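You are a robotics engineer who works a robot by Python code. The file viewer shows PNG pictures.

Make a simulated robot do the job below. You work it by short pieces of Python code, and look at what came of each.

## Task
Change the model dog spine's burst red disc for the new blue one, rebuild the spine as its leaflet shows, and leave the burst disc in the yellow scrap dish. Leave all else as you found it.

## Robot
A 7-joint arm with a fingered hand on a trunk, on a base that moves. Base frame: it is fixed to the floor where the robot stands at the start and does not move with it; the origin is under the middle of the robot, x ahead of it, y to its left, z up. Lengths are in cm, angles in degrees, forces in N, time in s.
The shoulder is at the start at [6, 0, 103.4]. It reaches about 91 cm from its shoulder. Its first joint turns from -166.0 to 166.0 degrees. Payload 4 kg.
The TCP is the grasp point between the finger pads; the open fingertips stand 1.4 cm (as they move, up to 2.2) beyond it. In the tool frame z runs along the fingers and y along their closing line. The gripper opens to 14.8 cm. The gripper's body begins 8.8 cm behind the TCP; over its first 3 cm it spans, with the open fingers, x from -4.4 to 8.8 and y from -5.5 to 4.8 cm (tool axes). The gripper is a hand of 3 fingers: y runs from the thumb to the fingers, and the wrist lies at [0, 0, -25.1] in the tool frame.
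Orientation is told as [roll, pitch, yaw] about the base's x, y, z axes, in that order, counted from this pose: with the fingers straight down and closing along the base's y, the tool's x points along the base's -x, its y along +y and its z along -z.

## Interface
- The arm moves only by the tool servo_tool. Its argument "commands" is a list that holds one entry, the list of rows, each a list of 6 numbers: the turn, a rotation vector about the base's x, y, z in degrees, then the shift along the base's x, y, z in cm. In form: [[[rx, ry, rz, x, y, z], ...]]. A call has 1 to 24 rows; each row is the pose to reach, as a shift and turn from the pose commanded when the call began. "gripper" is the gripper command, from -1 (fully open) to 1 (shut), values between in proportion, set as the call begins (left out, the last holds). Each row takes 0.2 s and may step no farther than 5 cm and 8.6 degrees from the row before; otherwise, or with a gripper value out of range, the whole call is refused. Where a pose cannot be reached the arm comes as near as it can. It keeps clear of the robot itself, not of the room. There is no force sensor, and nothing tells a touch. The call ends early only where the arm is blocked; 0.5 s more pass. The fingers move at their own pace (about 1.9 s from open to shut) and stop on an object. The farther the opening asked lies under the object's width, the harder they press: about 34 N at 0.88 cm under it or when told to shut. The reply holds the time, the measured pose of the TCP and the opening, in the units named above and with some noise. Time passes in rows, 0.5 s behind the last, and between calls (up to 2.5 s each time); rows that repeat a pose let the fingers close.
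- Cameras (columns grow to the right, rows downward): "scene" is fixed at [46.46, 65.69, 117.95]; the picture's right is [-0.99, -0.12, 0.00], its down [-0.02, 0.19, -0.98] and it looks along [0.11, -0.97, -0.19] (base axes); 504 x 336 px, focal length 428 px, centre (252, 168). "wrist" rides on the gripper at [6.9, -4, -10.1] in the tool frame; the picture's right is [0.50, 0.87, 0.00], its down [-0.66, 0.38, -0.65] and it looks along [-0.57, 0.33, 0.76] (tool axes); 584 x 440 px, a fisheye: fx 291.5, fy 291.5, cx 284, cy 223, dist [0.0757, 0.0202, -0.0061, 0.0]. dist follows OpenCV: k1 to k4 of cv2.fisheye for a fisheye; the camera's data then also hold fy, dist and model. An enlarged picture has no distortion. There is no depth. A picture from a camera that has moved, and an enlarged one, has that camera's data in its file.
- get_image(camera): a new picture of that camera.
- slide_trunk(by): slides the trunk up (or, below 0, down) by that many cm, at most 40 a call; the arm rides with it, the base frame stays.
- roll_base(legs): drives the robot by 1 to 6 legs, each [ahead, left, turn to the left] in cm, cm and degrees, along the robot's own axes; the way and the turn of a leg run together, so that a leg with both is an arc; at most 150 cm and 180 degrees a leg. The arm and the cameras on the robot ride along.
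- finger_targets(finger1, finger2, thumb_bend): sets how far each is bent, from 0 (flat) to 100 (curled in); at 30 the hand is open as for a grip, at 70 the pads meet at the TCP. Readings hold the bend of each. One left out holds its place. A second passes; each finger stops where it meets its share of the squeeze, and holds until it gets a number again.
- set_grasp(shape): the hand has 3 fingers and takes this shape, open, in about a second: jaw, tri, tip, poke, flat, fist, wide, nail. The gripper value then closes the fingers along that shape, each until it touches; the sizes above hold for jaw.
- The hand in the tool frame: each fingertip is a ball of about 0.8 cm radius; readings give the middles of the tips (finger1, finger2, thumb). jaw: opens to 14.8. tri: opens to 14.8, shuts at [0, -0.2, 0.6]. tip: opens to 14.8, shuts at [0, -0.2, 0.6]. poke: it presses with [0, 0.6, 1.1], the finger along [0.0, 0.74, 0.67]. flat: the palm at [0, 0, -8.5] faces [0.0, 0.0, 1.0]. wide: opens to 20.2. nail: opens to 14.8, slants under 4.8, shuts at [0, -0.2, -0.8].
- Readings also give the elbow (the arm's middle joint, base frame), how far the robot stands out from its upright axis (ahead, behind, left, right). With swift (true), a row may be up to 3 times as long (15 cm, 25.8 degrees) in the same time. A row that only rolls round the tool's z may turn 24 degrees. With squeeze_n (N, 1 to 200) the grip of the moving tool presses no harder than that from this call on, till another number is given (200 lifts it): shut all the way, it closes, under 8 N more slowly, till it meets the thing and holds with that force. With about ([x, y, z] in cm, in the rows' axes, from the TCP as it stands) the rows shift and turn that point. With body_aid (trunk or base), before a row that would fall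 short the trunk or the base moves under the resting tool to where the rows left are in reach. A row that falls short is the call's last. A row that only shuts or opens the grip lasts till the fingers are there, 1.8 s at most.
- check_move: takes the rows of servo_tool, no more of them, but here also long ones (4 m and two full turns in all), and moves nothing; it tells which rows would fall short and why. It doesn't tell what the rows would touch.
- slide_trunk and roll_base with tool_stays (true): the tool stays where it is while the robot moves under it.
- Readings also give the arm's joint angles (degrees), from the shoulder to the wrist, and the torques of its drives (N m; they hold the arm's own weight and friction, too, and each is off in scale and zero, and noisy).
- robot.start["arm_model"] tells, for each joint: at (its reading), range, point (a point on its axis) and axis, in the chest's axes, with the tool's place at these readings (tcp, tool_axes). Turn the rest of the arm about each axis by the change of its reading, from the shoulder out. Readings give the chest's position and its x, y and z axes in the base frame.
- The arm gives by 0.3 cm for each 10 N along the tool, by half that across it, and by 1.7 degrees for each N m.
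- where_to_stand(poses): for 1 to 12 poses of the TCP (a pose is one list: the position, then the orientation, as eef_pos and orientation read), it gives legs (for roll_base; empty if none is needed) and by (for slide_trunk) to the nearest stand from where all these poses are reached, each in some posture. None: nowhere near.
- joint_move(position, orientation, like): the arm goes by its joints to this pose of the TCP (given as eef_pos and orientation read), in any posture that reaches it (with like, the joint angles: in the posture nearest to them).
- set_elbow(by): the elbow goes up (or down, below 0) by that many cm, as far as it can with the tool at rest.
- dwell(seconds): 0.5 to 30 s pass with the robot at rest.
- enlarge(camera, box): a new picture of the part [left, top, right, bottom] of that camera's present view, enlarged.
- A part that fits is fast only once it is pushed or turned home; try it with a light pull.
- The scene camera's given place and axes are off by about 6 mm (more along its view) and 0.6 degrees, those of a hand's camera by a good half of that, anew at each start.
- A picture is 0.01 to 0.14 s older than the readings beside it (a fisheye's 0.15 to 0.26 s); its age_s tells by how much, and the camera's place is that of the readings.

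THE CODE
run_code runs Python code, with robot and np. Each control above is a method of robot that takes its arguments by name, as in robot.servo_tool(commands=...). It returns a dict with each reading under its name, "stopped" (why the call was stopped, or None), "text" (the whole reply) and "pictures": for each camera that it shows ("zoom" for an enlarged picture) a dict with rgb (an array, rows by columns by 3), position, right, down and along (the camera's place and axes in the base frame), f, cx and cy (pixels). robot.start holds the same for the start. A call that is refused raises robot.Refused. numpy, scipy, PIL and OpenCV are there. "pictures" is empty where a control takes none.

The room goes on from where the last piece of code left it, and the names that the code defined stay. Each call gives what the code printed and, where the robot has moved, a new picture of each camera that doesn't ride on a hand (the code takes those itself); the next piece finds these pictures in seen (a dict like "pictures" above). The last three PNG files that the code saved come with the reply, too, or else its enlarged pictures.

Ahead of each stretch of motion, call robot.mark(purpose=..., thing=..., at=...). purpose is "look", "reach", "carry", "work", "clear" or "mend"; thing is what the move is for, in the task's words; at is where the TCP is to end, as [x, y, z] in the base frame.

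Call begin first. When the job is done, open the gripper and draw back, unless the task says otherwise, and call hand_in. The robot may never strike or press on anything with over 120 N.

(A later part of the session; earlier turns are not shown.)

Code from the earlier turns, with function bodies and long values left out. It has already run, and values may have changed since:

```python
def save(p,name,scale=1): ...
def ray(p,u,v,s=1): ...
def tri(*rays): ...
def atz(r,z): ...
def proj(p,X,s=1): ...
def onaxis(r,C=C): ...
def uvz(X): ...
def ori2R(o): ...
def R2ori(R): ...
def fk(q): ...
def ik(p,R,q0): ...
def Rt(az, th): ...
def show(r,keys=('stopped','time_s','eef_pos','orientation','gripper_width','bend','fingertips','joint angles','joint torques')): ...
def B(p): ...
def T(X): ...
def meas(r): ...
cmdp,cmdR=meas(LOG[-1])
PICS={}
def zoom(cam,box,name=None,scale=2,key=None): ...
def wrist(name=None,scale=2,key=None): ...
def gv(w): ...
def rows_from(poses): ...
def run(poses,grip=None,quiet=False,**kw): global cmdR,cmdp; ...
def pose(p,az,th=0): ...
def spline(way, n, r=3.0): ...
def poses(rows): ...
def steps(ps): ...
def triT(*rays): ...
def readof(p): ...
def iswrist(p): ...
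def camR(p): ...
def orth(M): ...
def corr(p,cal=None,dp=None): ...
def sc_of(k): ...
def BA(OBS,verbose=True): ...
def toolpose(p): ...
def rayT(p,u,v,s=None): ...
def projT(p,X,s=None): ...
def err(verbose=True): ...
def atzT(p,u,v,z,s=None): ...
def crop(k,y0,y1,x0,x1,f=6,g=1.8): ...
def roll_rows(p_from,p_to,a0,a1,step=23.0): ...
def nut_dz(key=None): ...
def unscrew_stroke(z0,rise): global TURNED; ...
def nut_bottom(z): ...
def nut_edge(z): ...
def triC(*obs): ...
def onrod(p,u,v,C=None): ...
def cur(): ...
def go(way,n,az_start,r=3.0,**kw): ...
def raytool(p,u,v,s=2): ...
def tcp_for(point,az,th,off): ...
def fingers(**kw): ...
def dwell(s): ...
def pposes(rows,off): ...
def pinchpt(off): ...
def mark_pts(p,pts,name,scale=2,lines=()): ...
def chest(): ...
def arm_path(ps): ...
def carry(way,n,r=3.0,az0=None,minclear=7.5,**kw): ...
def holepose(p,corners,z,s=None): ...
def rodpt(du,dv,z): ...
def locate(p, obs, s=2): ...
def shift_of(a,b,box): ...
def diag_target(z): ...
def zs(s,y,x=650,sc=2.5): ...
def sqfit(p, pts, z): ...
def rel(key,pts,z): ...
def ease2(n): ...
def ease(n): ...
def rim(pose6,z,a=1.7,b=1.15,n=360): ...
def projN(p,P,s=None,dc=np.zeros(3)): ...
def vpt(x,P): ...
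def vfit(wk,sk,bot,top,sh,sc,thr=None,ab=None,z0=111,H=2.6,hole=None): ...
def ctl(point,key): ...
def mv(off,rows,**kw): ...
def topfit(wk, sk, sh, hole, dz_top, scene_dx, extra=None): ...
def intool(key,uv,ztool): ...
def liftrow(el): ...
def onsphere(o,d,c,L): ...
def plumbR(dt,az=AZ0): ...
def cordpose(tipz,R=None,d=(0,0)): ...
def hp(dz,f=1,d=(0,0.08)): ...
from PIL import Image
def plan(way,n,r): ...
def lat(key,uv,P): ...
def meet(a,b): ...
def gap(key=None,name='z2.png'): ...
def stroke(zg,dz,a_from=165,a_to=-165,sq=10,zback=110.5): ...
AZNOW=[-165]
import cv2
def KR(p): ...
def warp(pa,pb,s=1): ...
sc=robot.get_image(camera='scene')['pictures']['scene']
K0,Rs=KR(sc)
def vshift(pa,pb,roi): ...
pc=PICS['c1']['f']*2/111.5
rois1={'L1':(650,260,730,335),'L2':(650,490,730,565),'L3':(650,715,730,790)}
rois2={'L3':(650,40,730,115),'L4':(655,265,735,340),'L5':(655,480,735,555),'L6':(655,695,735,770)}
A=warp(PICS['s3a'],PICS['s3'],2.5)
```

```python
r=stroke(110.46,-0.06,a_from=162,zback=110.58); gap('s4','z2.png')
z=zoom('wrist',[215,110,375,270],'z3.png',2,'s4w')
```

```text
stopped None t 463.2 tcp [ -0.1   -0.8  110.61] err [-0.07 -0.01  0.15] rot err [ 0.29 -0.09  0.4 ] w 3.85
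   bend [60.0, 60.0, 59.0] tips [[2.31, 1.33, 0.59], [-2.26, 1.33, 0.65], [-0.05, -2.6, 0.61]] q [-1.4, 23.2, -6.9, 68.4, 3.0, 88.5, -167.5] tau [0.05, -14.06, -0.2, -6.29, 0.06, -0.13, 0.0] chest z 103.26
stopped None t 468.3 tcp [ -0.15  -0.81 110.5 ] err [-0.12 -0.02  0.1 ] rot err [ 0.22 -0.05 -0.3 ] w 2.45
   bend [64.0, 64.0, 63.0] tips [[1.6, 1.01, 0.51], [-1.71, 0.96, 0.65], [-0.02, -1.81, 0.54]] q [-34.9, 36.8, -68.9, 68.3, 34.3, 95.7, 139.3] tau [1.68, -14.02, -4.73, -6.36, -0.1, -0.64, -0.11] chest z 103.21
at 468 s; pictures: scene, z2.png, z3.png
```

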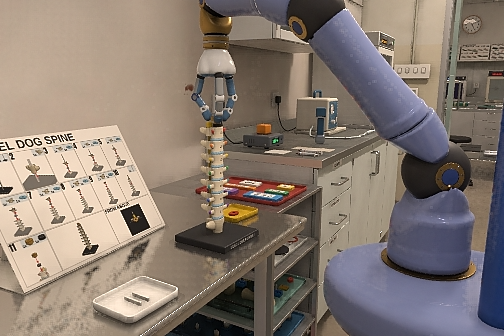

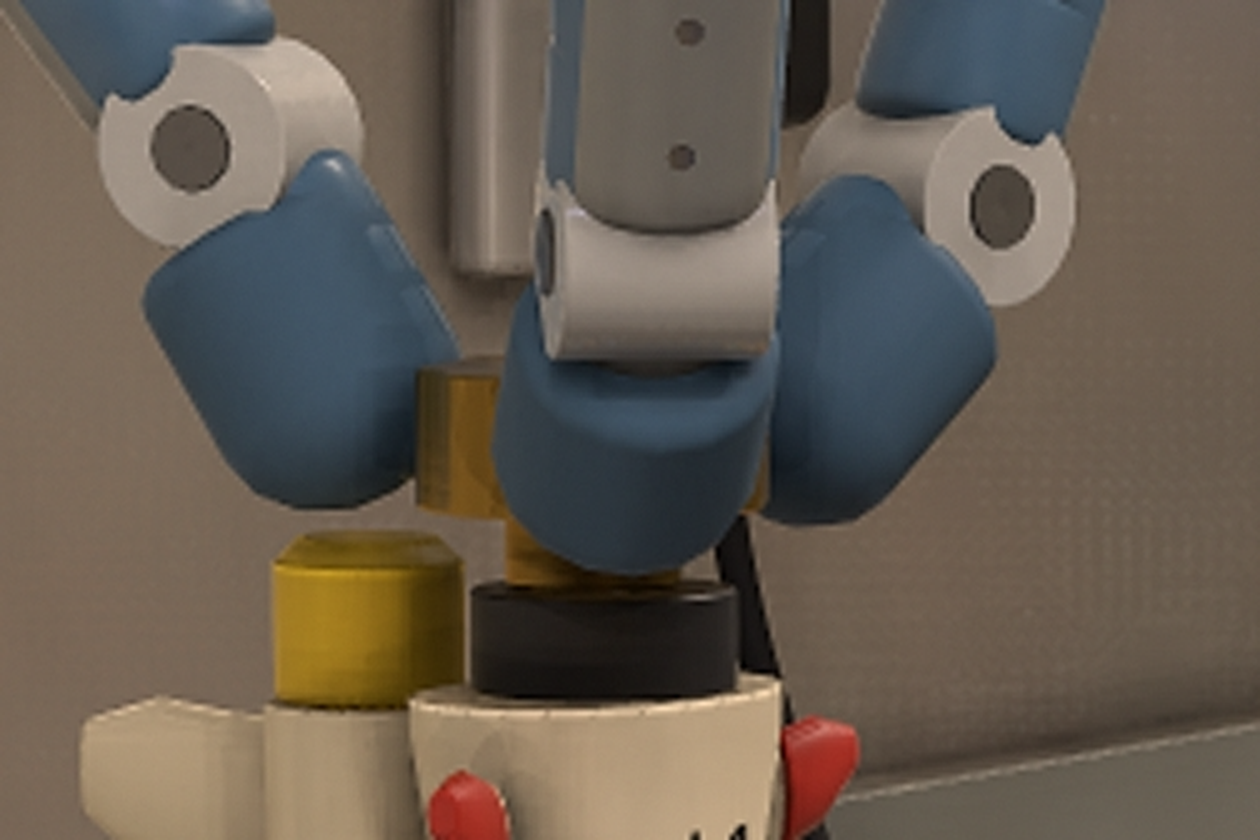

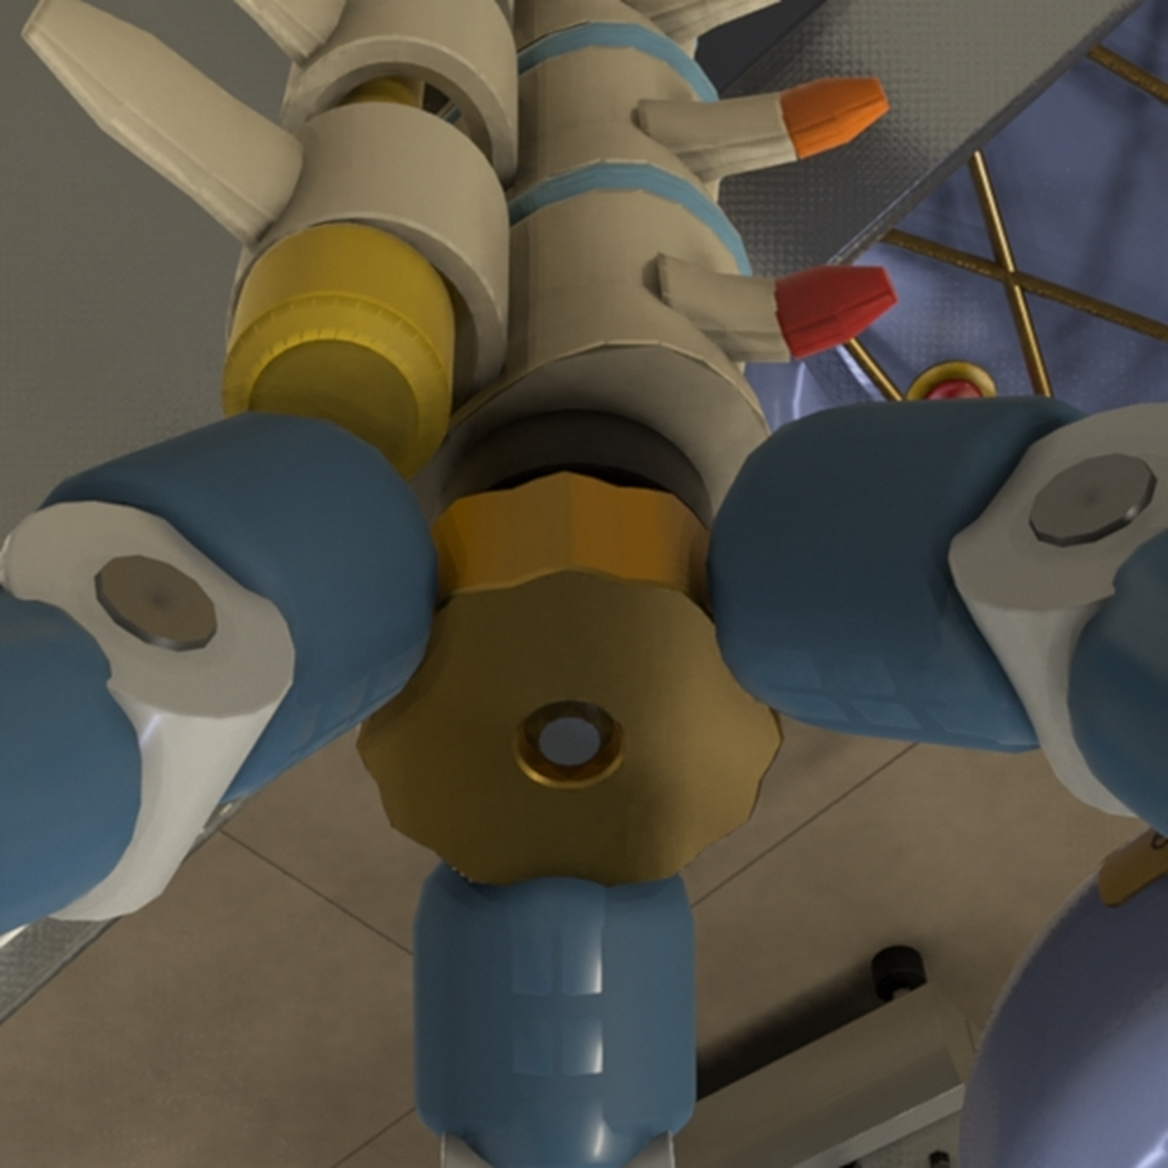

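```python
r=stroke(110.42,-0.05,a_from=45,a_to=-110,sq=14,zback=110.58); gap('s5','z2.png')
z=zoom('wrist',[215,110,375,270],'z3.png',2,'s5w')
def edges(p,x0,x1):
    A=warp(p,PICS['s3'],2.5).astype(float); g=(A[:,x0:x1,0]-A[:,x0:x1,2]).mean(1); b=A[:,x0:x1,2].mean(1)
    ys=np.arange(480,545); d=np.diff(b)[ys]; k=ys[np.argmax(d)]; w=np.diff(b)[k-4:k+5].clip(0); return float((w*np.arange(k-4,k+5)).sum()/w.sum()+0.5)
print('orig',edges(PICS['s3a'],450,480),edges(PICS['s4a'],450,480),'now',[round(edges(PICS[k],460,490),1) for k in ('s2','s3','s4')])
```

```text
stopped None t 472.0 tcp [ -0.07  -0.86 110.64] err [-0.04 -0.07  0.22] rot err [0.14 0.   0.4 ] w 3.93
   bend [60.0, 60.0, 59.0] tips [[2.34, 1.35, 0.64], [-2.45, 1.45, 0.59], [0.0, -2.82, 0.47]] q [-13.6, 24.7, -25.7, 68.3, 10.5, 89.2, -55.9] tau [0.51, -13.02, -0.95, -6.65, -0.04, 0.07, -0.03] chest z 103.34
stopped None t 475.2 tcp [ -0.05  -0.72 110.44] err [-0.02  0.07  0.07] rot err [-0.06  0.13  0.  ] w 2.12
   bend [64.0, 65.0, 64.0] tips [[1.6, 1.01, 0.57], [-1.6, 0.92, 0.6], [-0.01, -1.87, 0.61]] q [-31.0, 32.0, -57.5, 68.8, 26.4, 92.5, 88.9] tau [0.48, -13.55, -2.96, -6.78, 0.35, -1.21, -0.04] chest z 103.39
orig 522.8695014662757 522.6074895977808 now [494.0, 504.4, 517.7]
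at 475 s; pictures: scene, z2.png, z3.png
```

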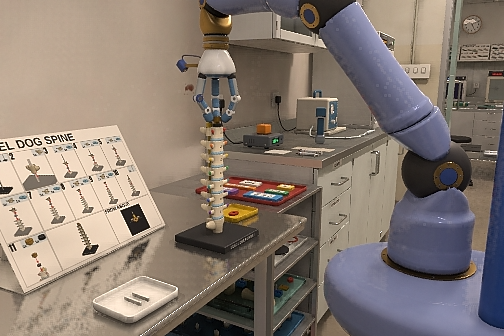

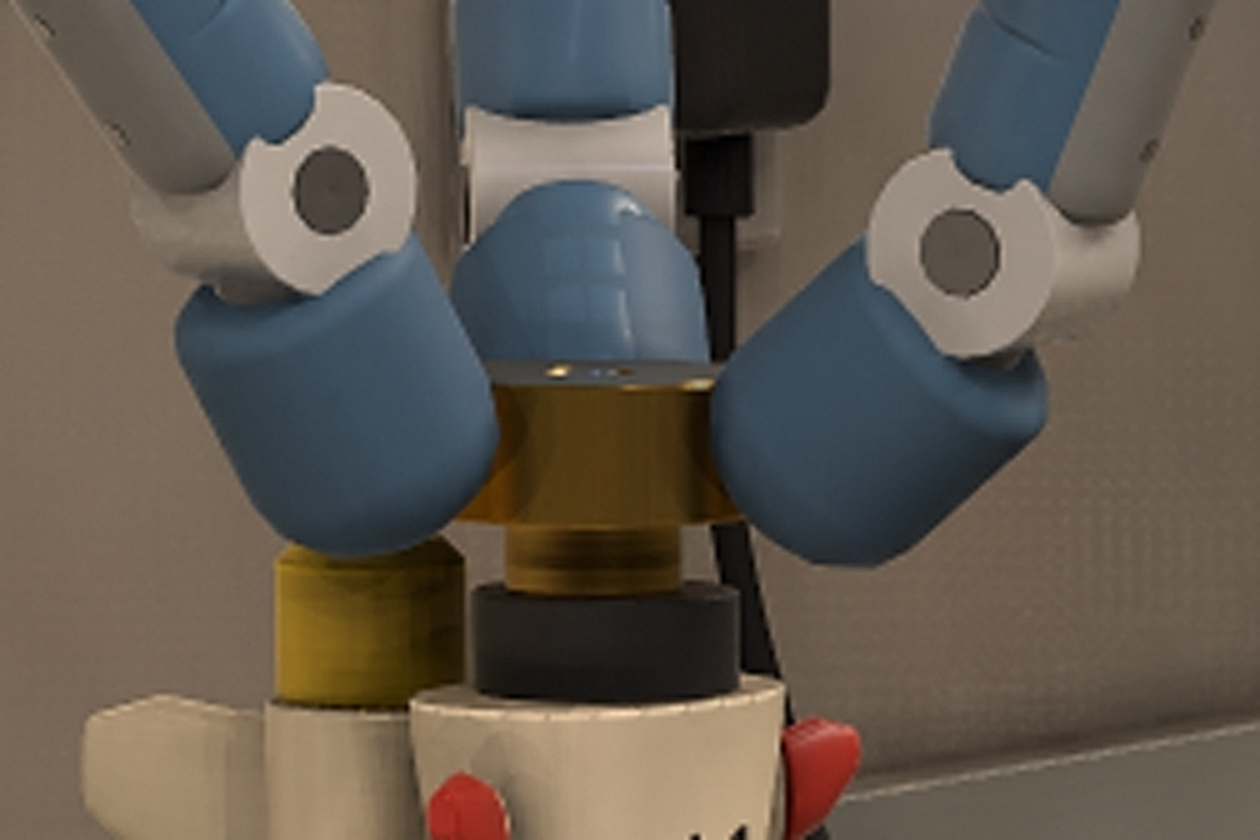

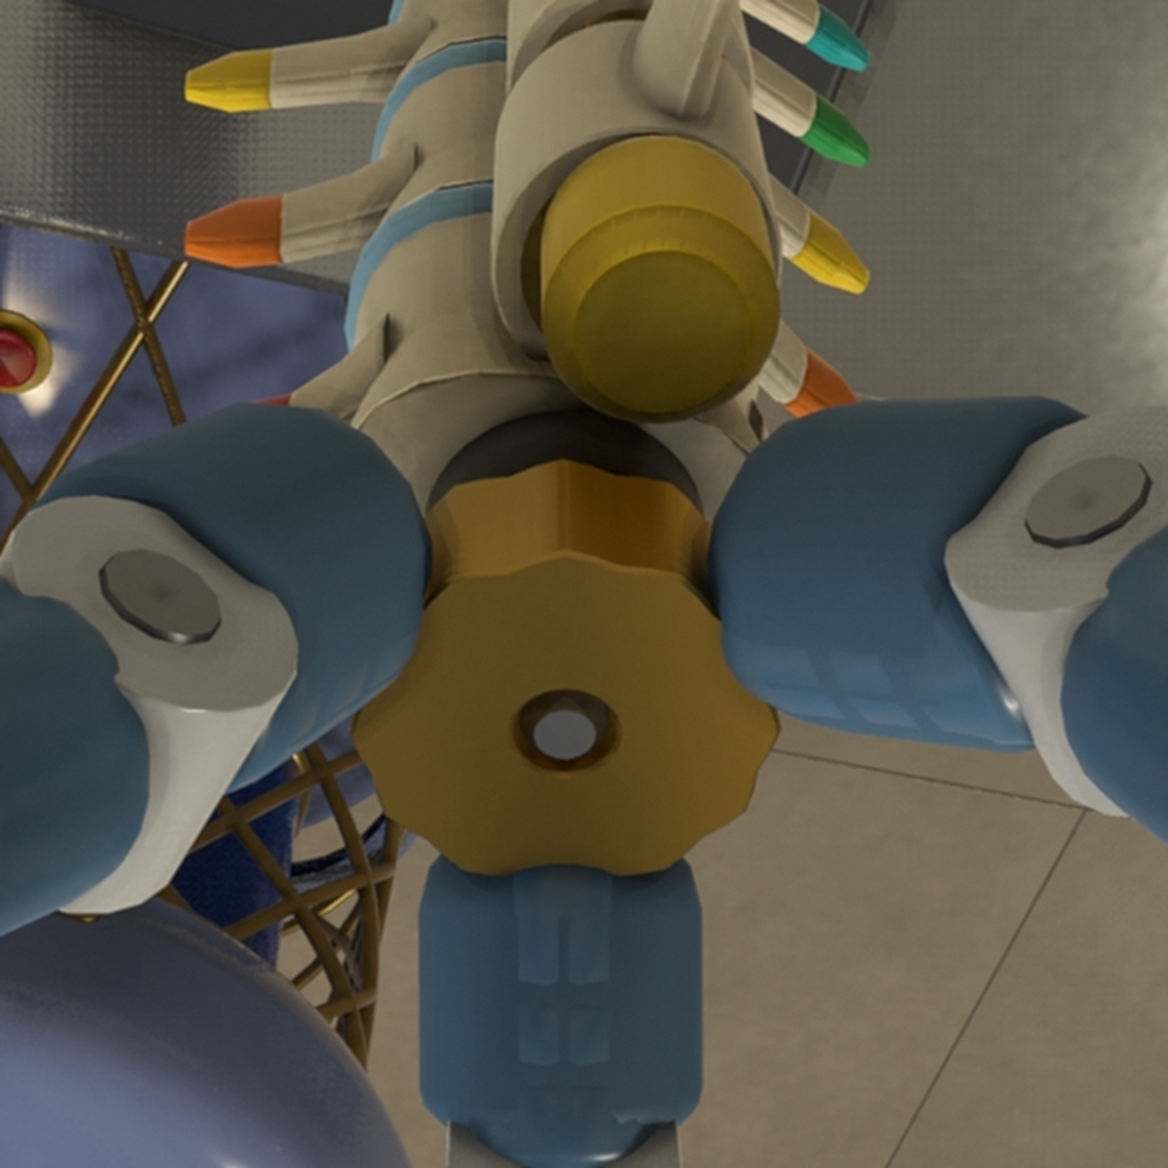

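```python
p0=cmdp.copy()
r=run([pose(p0+[0,0,-0.03*s],-110-22*s) for s in (0.25,0.55,0.8,0.97,1.0)]); AZNOW[0]=-132
gap('s6','z2.png')
z=zoom('wrist',[215,110,375,270],'z3.png',2,'s6w')
```

```text
stopped None t 476.3 tcp [ -0.01  -0.7  110.44] err [0.02 0.09 0.1 ] rot err [ 0.07  0.07 -0.3 ] w 2.11
   bend [64.0, 64.0, 64.0] tips [[1.6, 1.01, 0.57], [-1.58, 1.05, 0.58], [0.01, -1.82, 0.61]] q [-32.6, 33.5, -61.5, 68.8, 29.1, 93.3, 109.4] tau [1.42, -12.87, -3.49, -6.99, 0.09, -1.73, -0.02] chest z 103.39
at 476 s; pictures: scene, z2.png, z3.png
```

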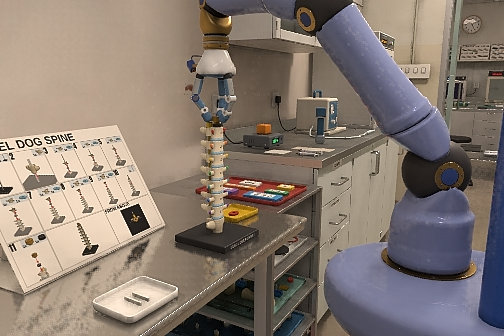

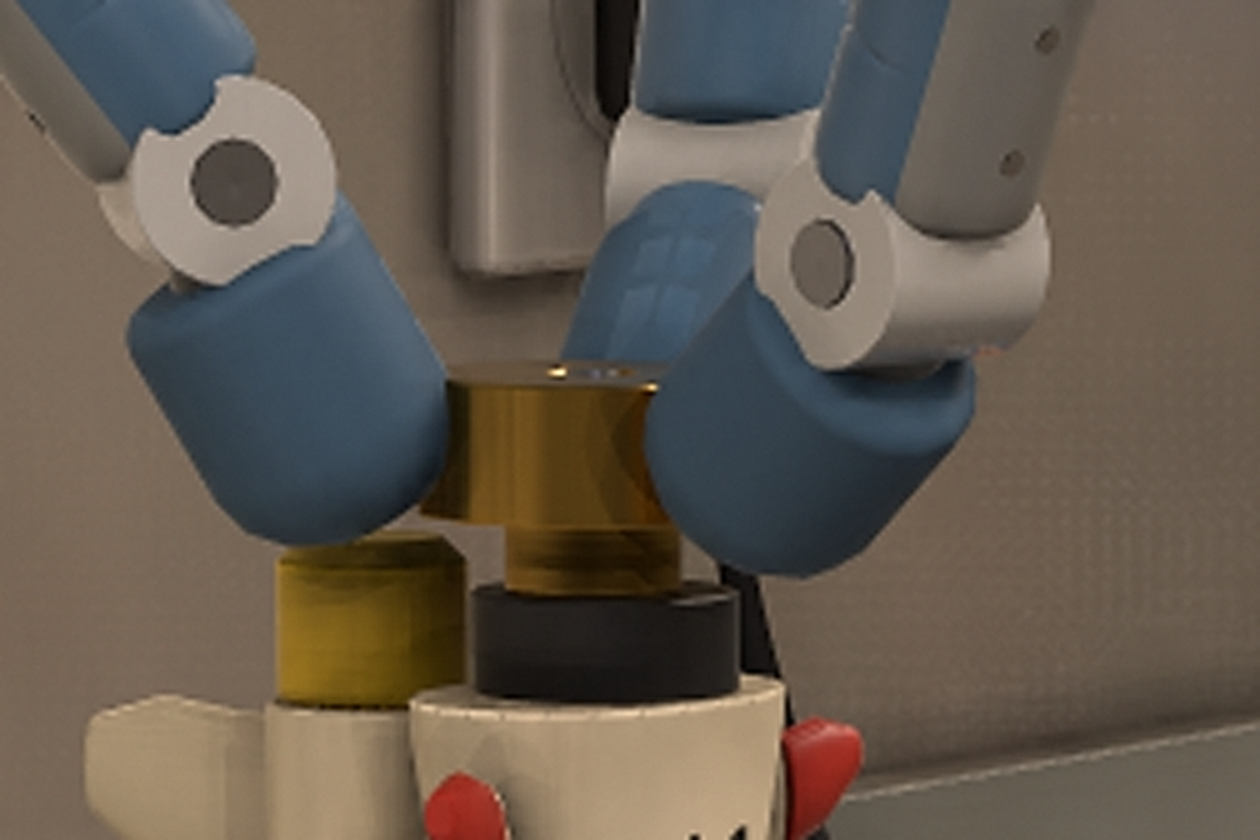

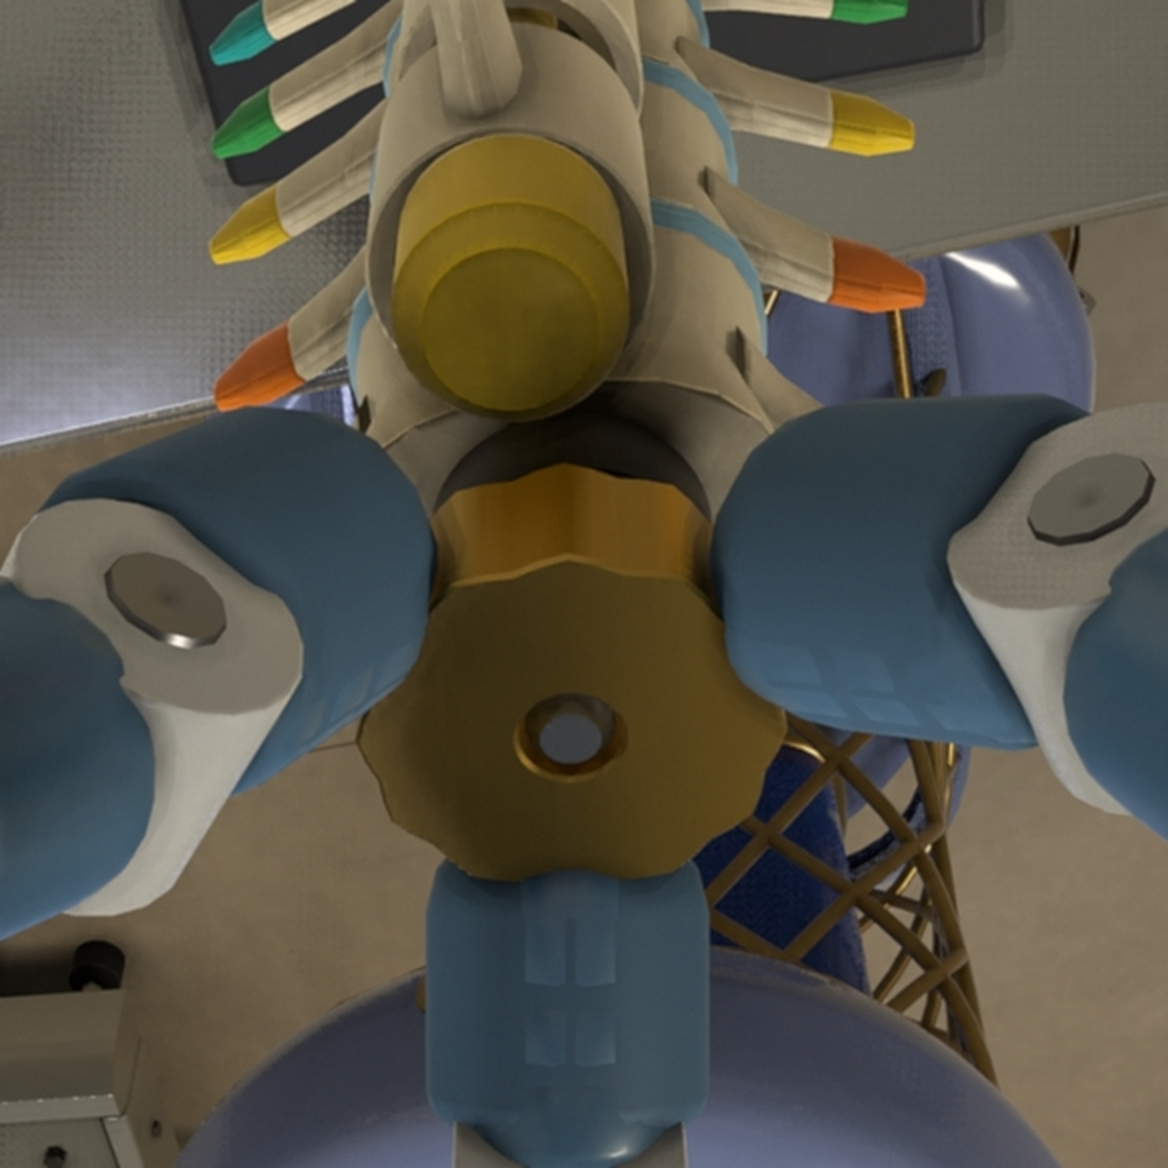

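```python
vals=[]
for i in range(4):
    z=zoom('scene',[197,104,239,132]); vals.append(edges(z,460,490))
print('now',np.round(vals,1),'orig',[round(edges(PICS[k],450,480),1) for k in ('s3a','s4a','zj','zd')])
def top_edge(p,x0,x1):
    A=warp(p,PICS['s3'],2.5).astype(float); b=A[:,x0:x1,2].mean(1)
    ys=np.arange(375,400); d=-np.diff(b)[ys]; k=ys[np.argmax(d)]; w=(-np.diff(b))[k-4:k+5].clip(0); return float((w*np.arange(k-4,k+5)).sum()/w.sum()+0.5)
print('top front edge now',top_edge(z,520,560),'orig',[round(top_edge(PICS[k],510,550),1) for k in ('s3a','zj','zd')])
for k in ('s6a','s7a','s8a','s9a','s10a','s11a','s13a'): print(k,PICS[k]['read'],round(edges(PICS[k],450,480),1))
```

```text
now [523.2 523.2 523.3 523.2] orig [522.9, 522.6, 522.9, 521.6]
top front edge now 383.97027348394766 orig [382.4, 384.3, 373.5]
s6a 5 518.8
s7a 6 518.2
s8a 7 517.7
s9a 9 523.0
s10a 10 533.6
s11a 12 536.7
s13a 17 544.8
at 476 s; pictures: 841_zoom.png, 842_zoom.png, 843_zoom.png
```

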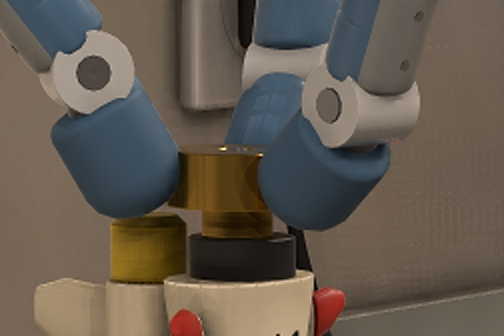

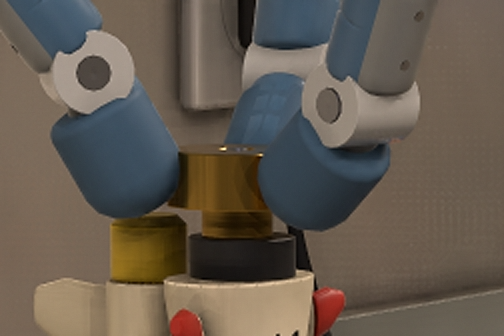

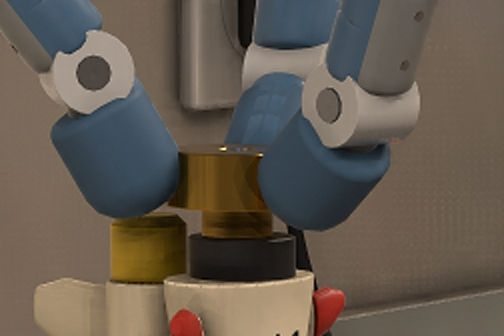

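```python
p0=cmdp.copy()
r=run([pose(p0+np.array([0.07,0,0.05])*s,-132-22*s) for s in (0.25,0.55,0.8,0.97,1.0)]); AZNOW[0]=-154
gap('s7','z2.png')
z=zoom('wrist',[215,110,375,270],'z3.png',2,'s7w')
```

```text
stopped None t 477.5 tcp [ -0.21  -0.55 110.57] err [-0.25  0.24  0.18] rot err [0.18 0.31 0.  ] w 2.08
   bend [64.0, 65.0, 64.0] tips [[1.79, 0.94, 0.56], [-1.56, 1.14, 0.57], [0.01, -1.82, 0.61]] q [-34.4, 36.1, -67.1, 68.4, 33.0, 95.1, 128.9] tau [1.43, -14.38, -4.84, -6.83, -0.13, -1.68, 0.03] chest z 103.43
at 478 s; pictures: scene, z2.png, z3.png
```

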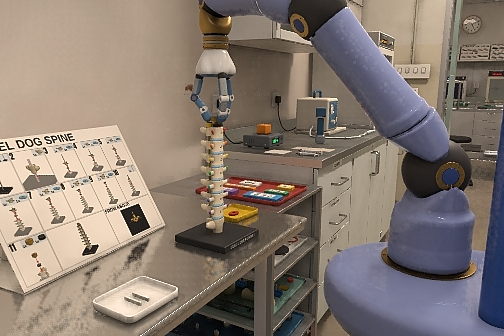

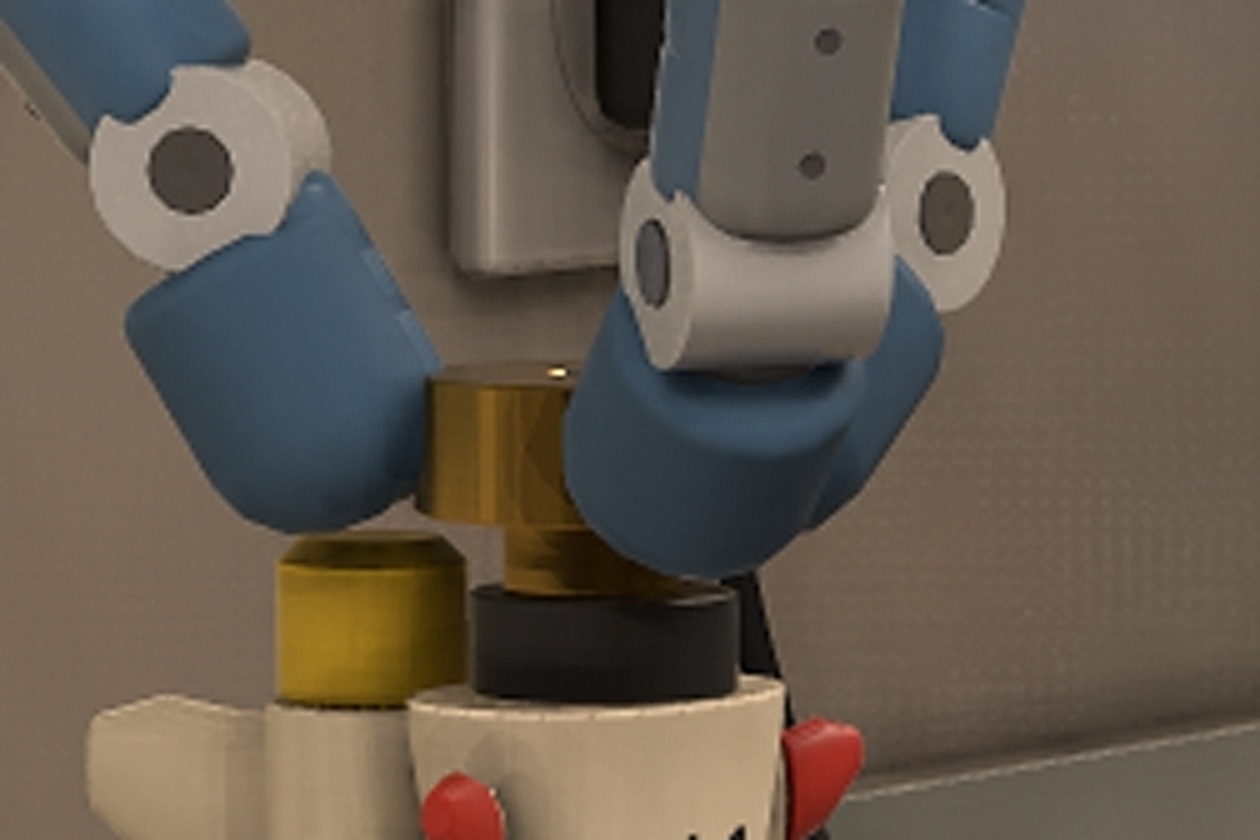

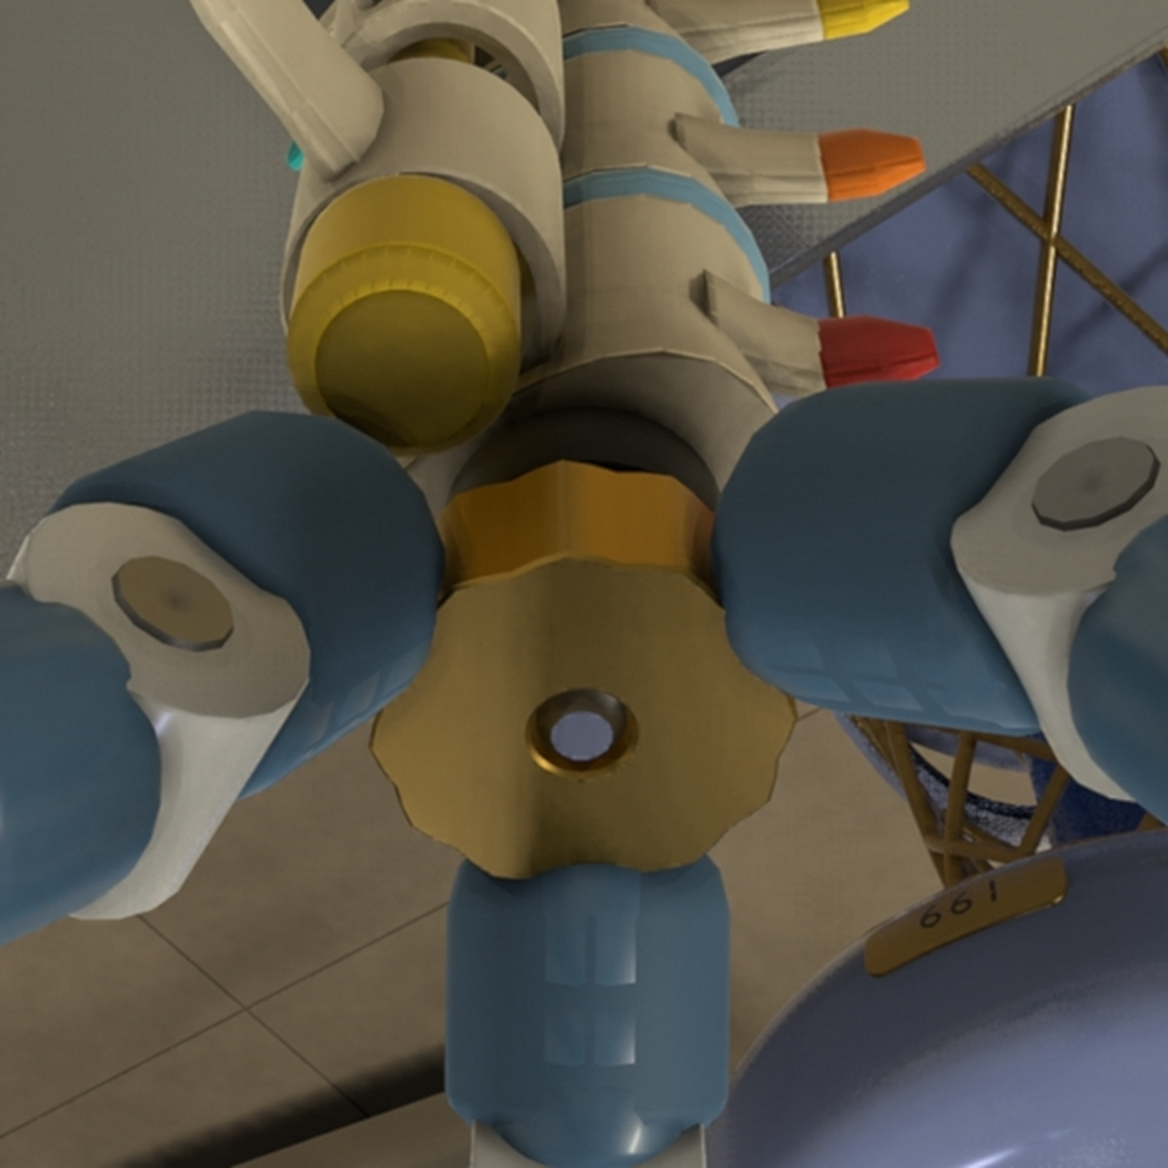

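```python
def standshift(ref='c3'):
    z=zoom('scene',[170,195,266,259])
    return {n:vshift(PICS[ref],z,r) for n,r in {'left':(50,500,160,640),'front':(660,660,900,790),'right':(1060,430,1200,580)}.items()}
print(standshift())
p0=cmdp.copy()
r=run([pose(p0,-154-12*s) for s in (0.35,0.7,0.95,1.0)]); AZNOW[0]=-166
print(standshift())
gap('s8','z2.png')
z=zoom('wrist',[215,110,375,270],'z3.png',2,'s8w')
```

```text
{'left': (0.1, 0.1, 1.0), 'front': (0.2, 0.2, 0.99), 'right': (0.2, 0.2, 0.98)}
stopped None t 478.5 tcp [ -0.17  -0.58 110.58] err [-0.21  0.21  0.19] rot err [0.1  0.44 0.2 ] w 2.08
   bend [64.0, 64.0, 64.0] tips [[1.79, 0.94, 0.56], [-1.56, 1.03, 0.67], [0.01, -1.82, 0.61]] q [-35.0, 37.2, -69.2, 68.3, 34.5, 95.9, 139.9] tau [1.75, -13.91, -5.13, -6.85, -0.1, -1.26, 0.04] chest z 103.43
{'left': (0.1, 0.1, 1.0), 'front': (0.1, 0.1, 0.99), 'right': (0.1, 0.1, 0.99)}
at 478 s; pictures: scene, z2.png, z3.png
```

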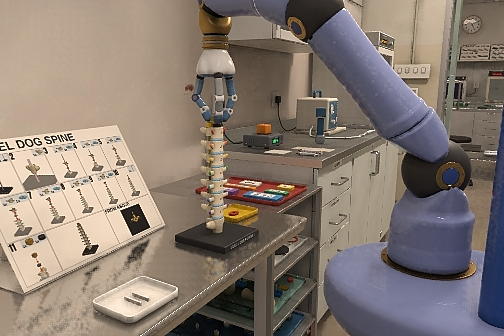

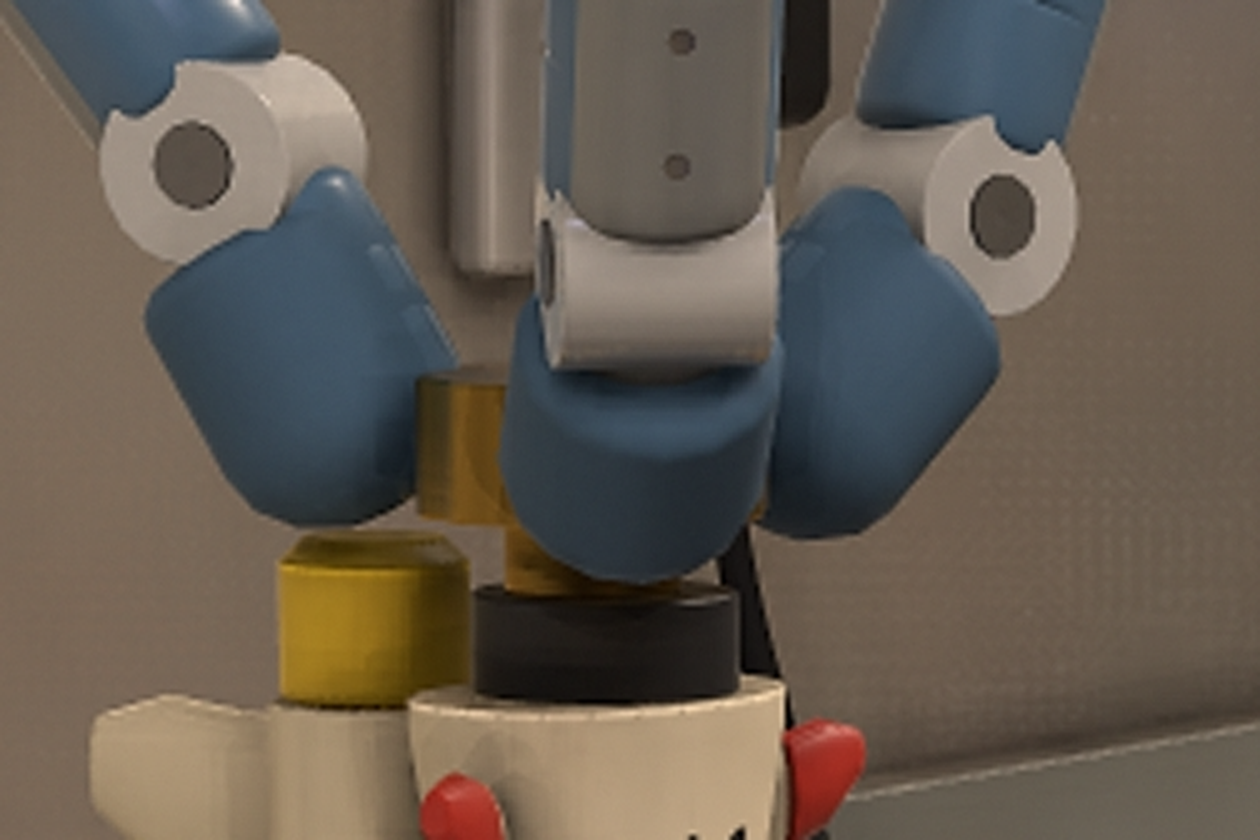

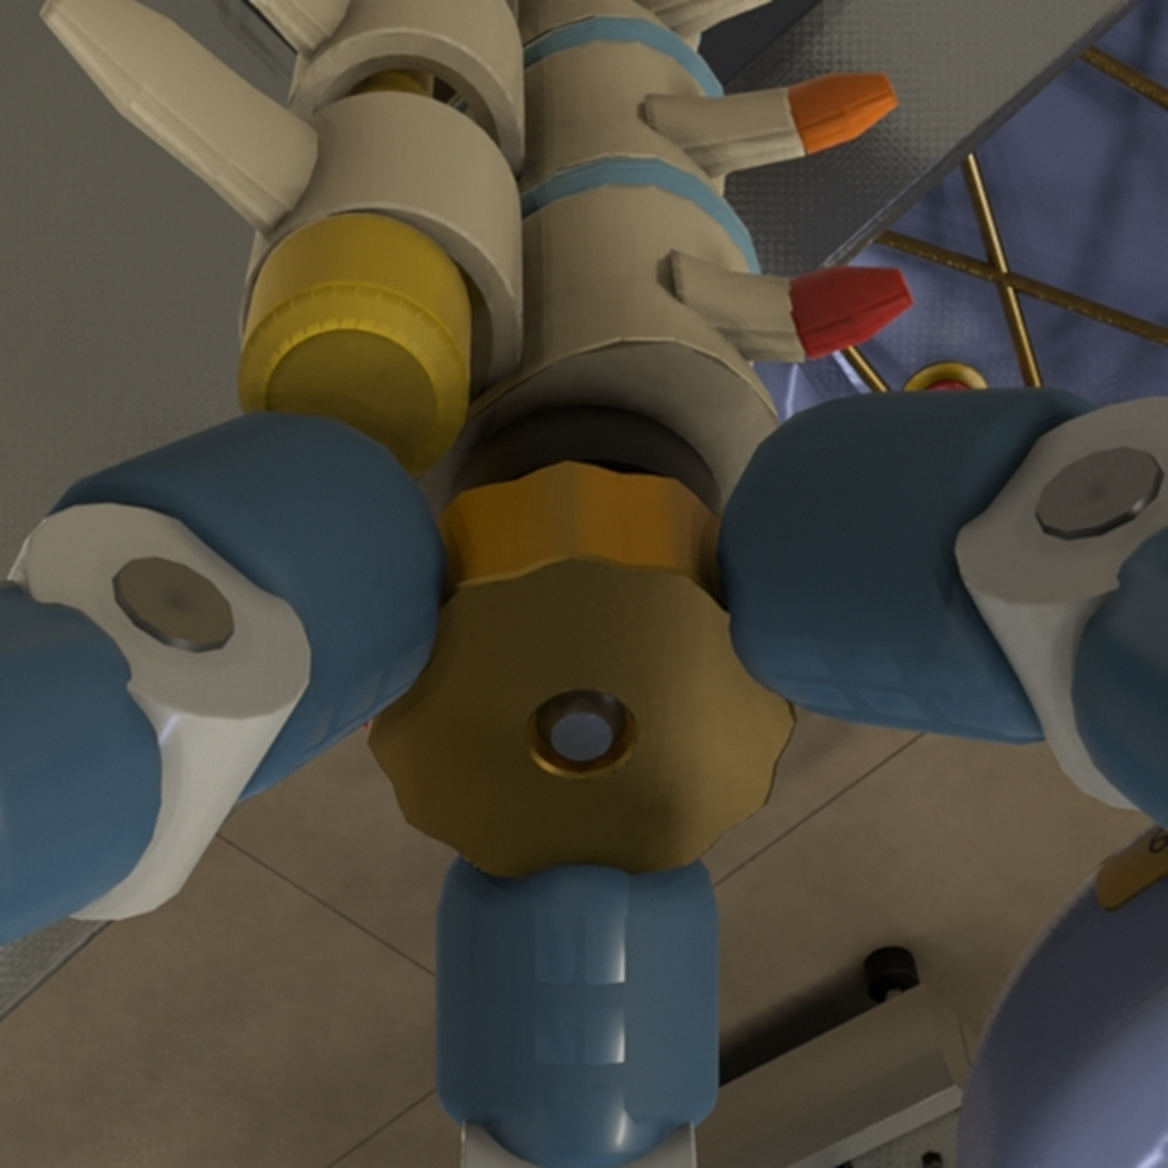

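```python
NUTXY=np.array([-0.14,-0.71]); pa=cmdp.copy()
ps=[(pa,cmdR.copy()),pose(np.r_[NUTXY,110.52],-162),pose(np.r_[NUTXY,110.55],-146),pose(np.r_[NUTXY,110.5],-126),pose(np.r_[NUTXY,110.4],-108),pose(np.r_[NUTXY,110.28],-99),pose(np.r_[NUTXY,110.25],-98)]
r=run(ps,grip=gv(3.6)); AZNOW[0]=-98
z=gap('s9','z2.png'); print(edges(z,480,500))
z=zoom('wrist',[215,110,375,270],'z3.png',2,'s9w')
print(standshift())
```

```text
stopped None t 481.0 tcp [ -0.08  -0.8  110.48] err [ 0.06 -0.09  0.23] rot err [0.03 0.2  0.2 ] w 3.55
   bend [60.0, 60.0, 60.0] tips [[2.23, 1.29, 0.58], [-2.26, 1.29, 0.62], [-0.03, -2.61, 0.57]] q [-29.9, 31.3, -55.2, 68.8, 25.2, 92.0, 77.6] tau [0.43, -13.39, -2.7, -5.75, 0.12, -0.04, 0.03] chest z 103.4
538.3027139874738
{'left': (0.1, 0.1, 1.0), 'front': (0.1, 0.1, 0.99), 'right': (0.1, 0.1, 0.99)}
at 481 s; pictures: scene, z2.png, z3.png
```

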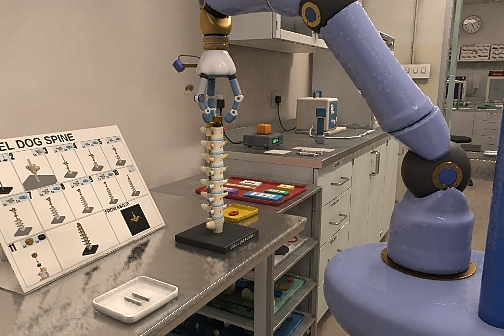

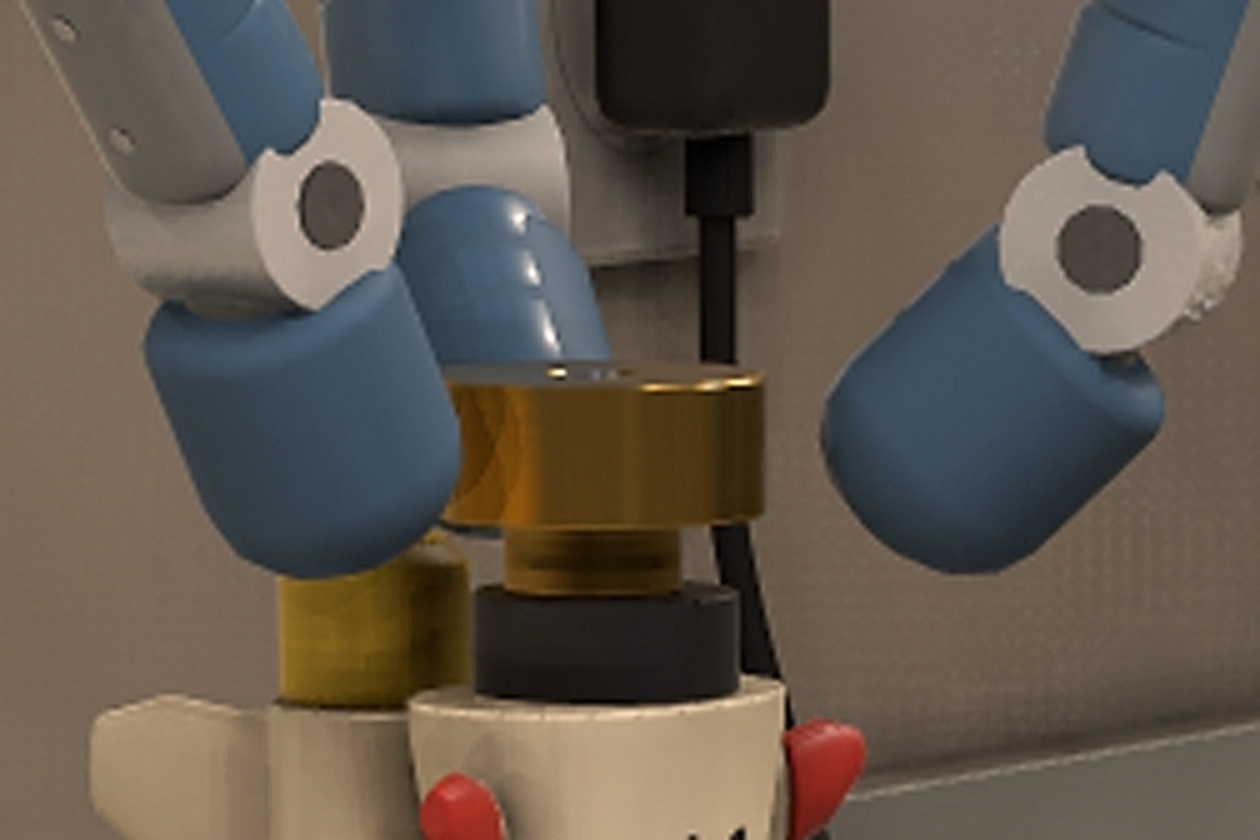

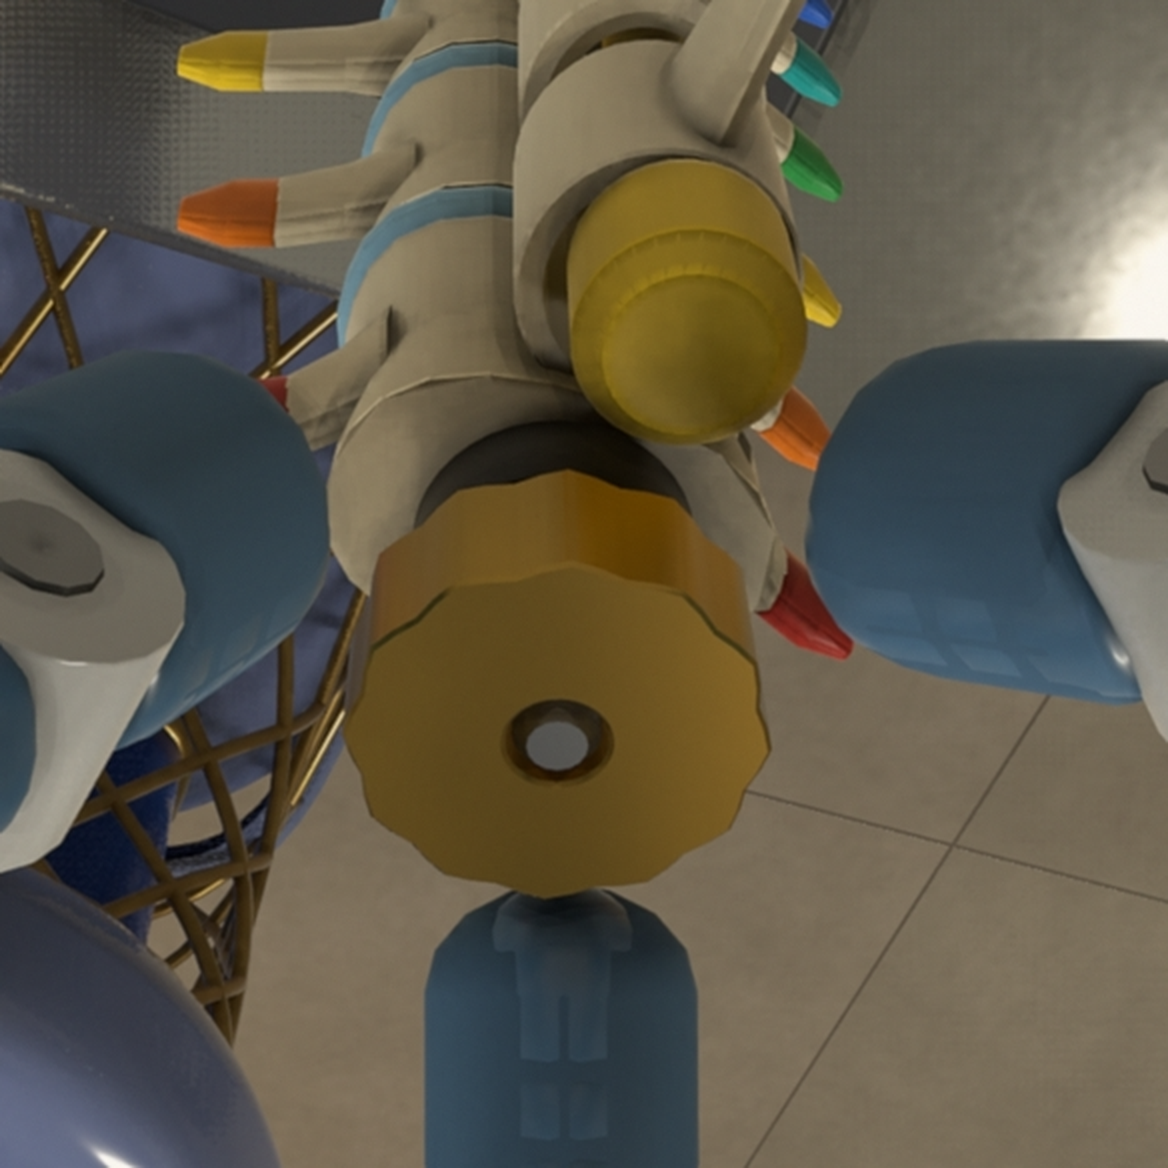

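```python
tp,tR=toolpose(PICS['s9w']); h=intool('s9w',(558,743),tp[2]-110.35); print(h,tp,tR@h)
d=(tR@h)[:2]*0.7; assert np.linalg.norm(d)<0.2
p1=cmdp+np.r_[d,-0.04]
r=run([pose(p1,-98)]*4+[pose(p1,-98-24*s) for s in (0.2,0.5,0.78,0.96,1.0)],grip=1,squeeze_n=18); AZNOW[0]=-122
z=gap('s10','z2.png'); print(edges(z,470,495))
z=zoom('wrist',[215,110,375,270],'z3.png',2,'s10w')
print(standshift())
```

```text
[ 0.04 -0.08  0.14] [ -0.12  -0.96 110.49] [ 0.05  0.08 -0.14]
stopped None t 483.6 tcp [ -0.15  -0.61 110.35] err [-0.04  0.05  0.14] rot err [0.19 0.12 0.1 ] w 2.24
   bend [64.0, 64.0, 64.0] tips [[1.65, 0.85, 0.56], [-1.45, 1.08, 0.52], [-0.07, -1.79, 0.52]] q [-32.0, 32.7, -59.6, 69.1, 28.0, 92.7, 99.8] tau [0.3, -13.45, -3.12, -6.55, 0.26, -0.1, 0.09] chest z 103.4
524.0122377622379
{'left': (0.1, 0.1, 1.0), 'front': (0.2, 0.1, 0.99), 'right': (0.2, 0.1, 0.99)}
at 484 s; pictures: scene, z2.png, z3.png
```

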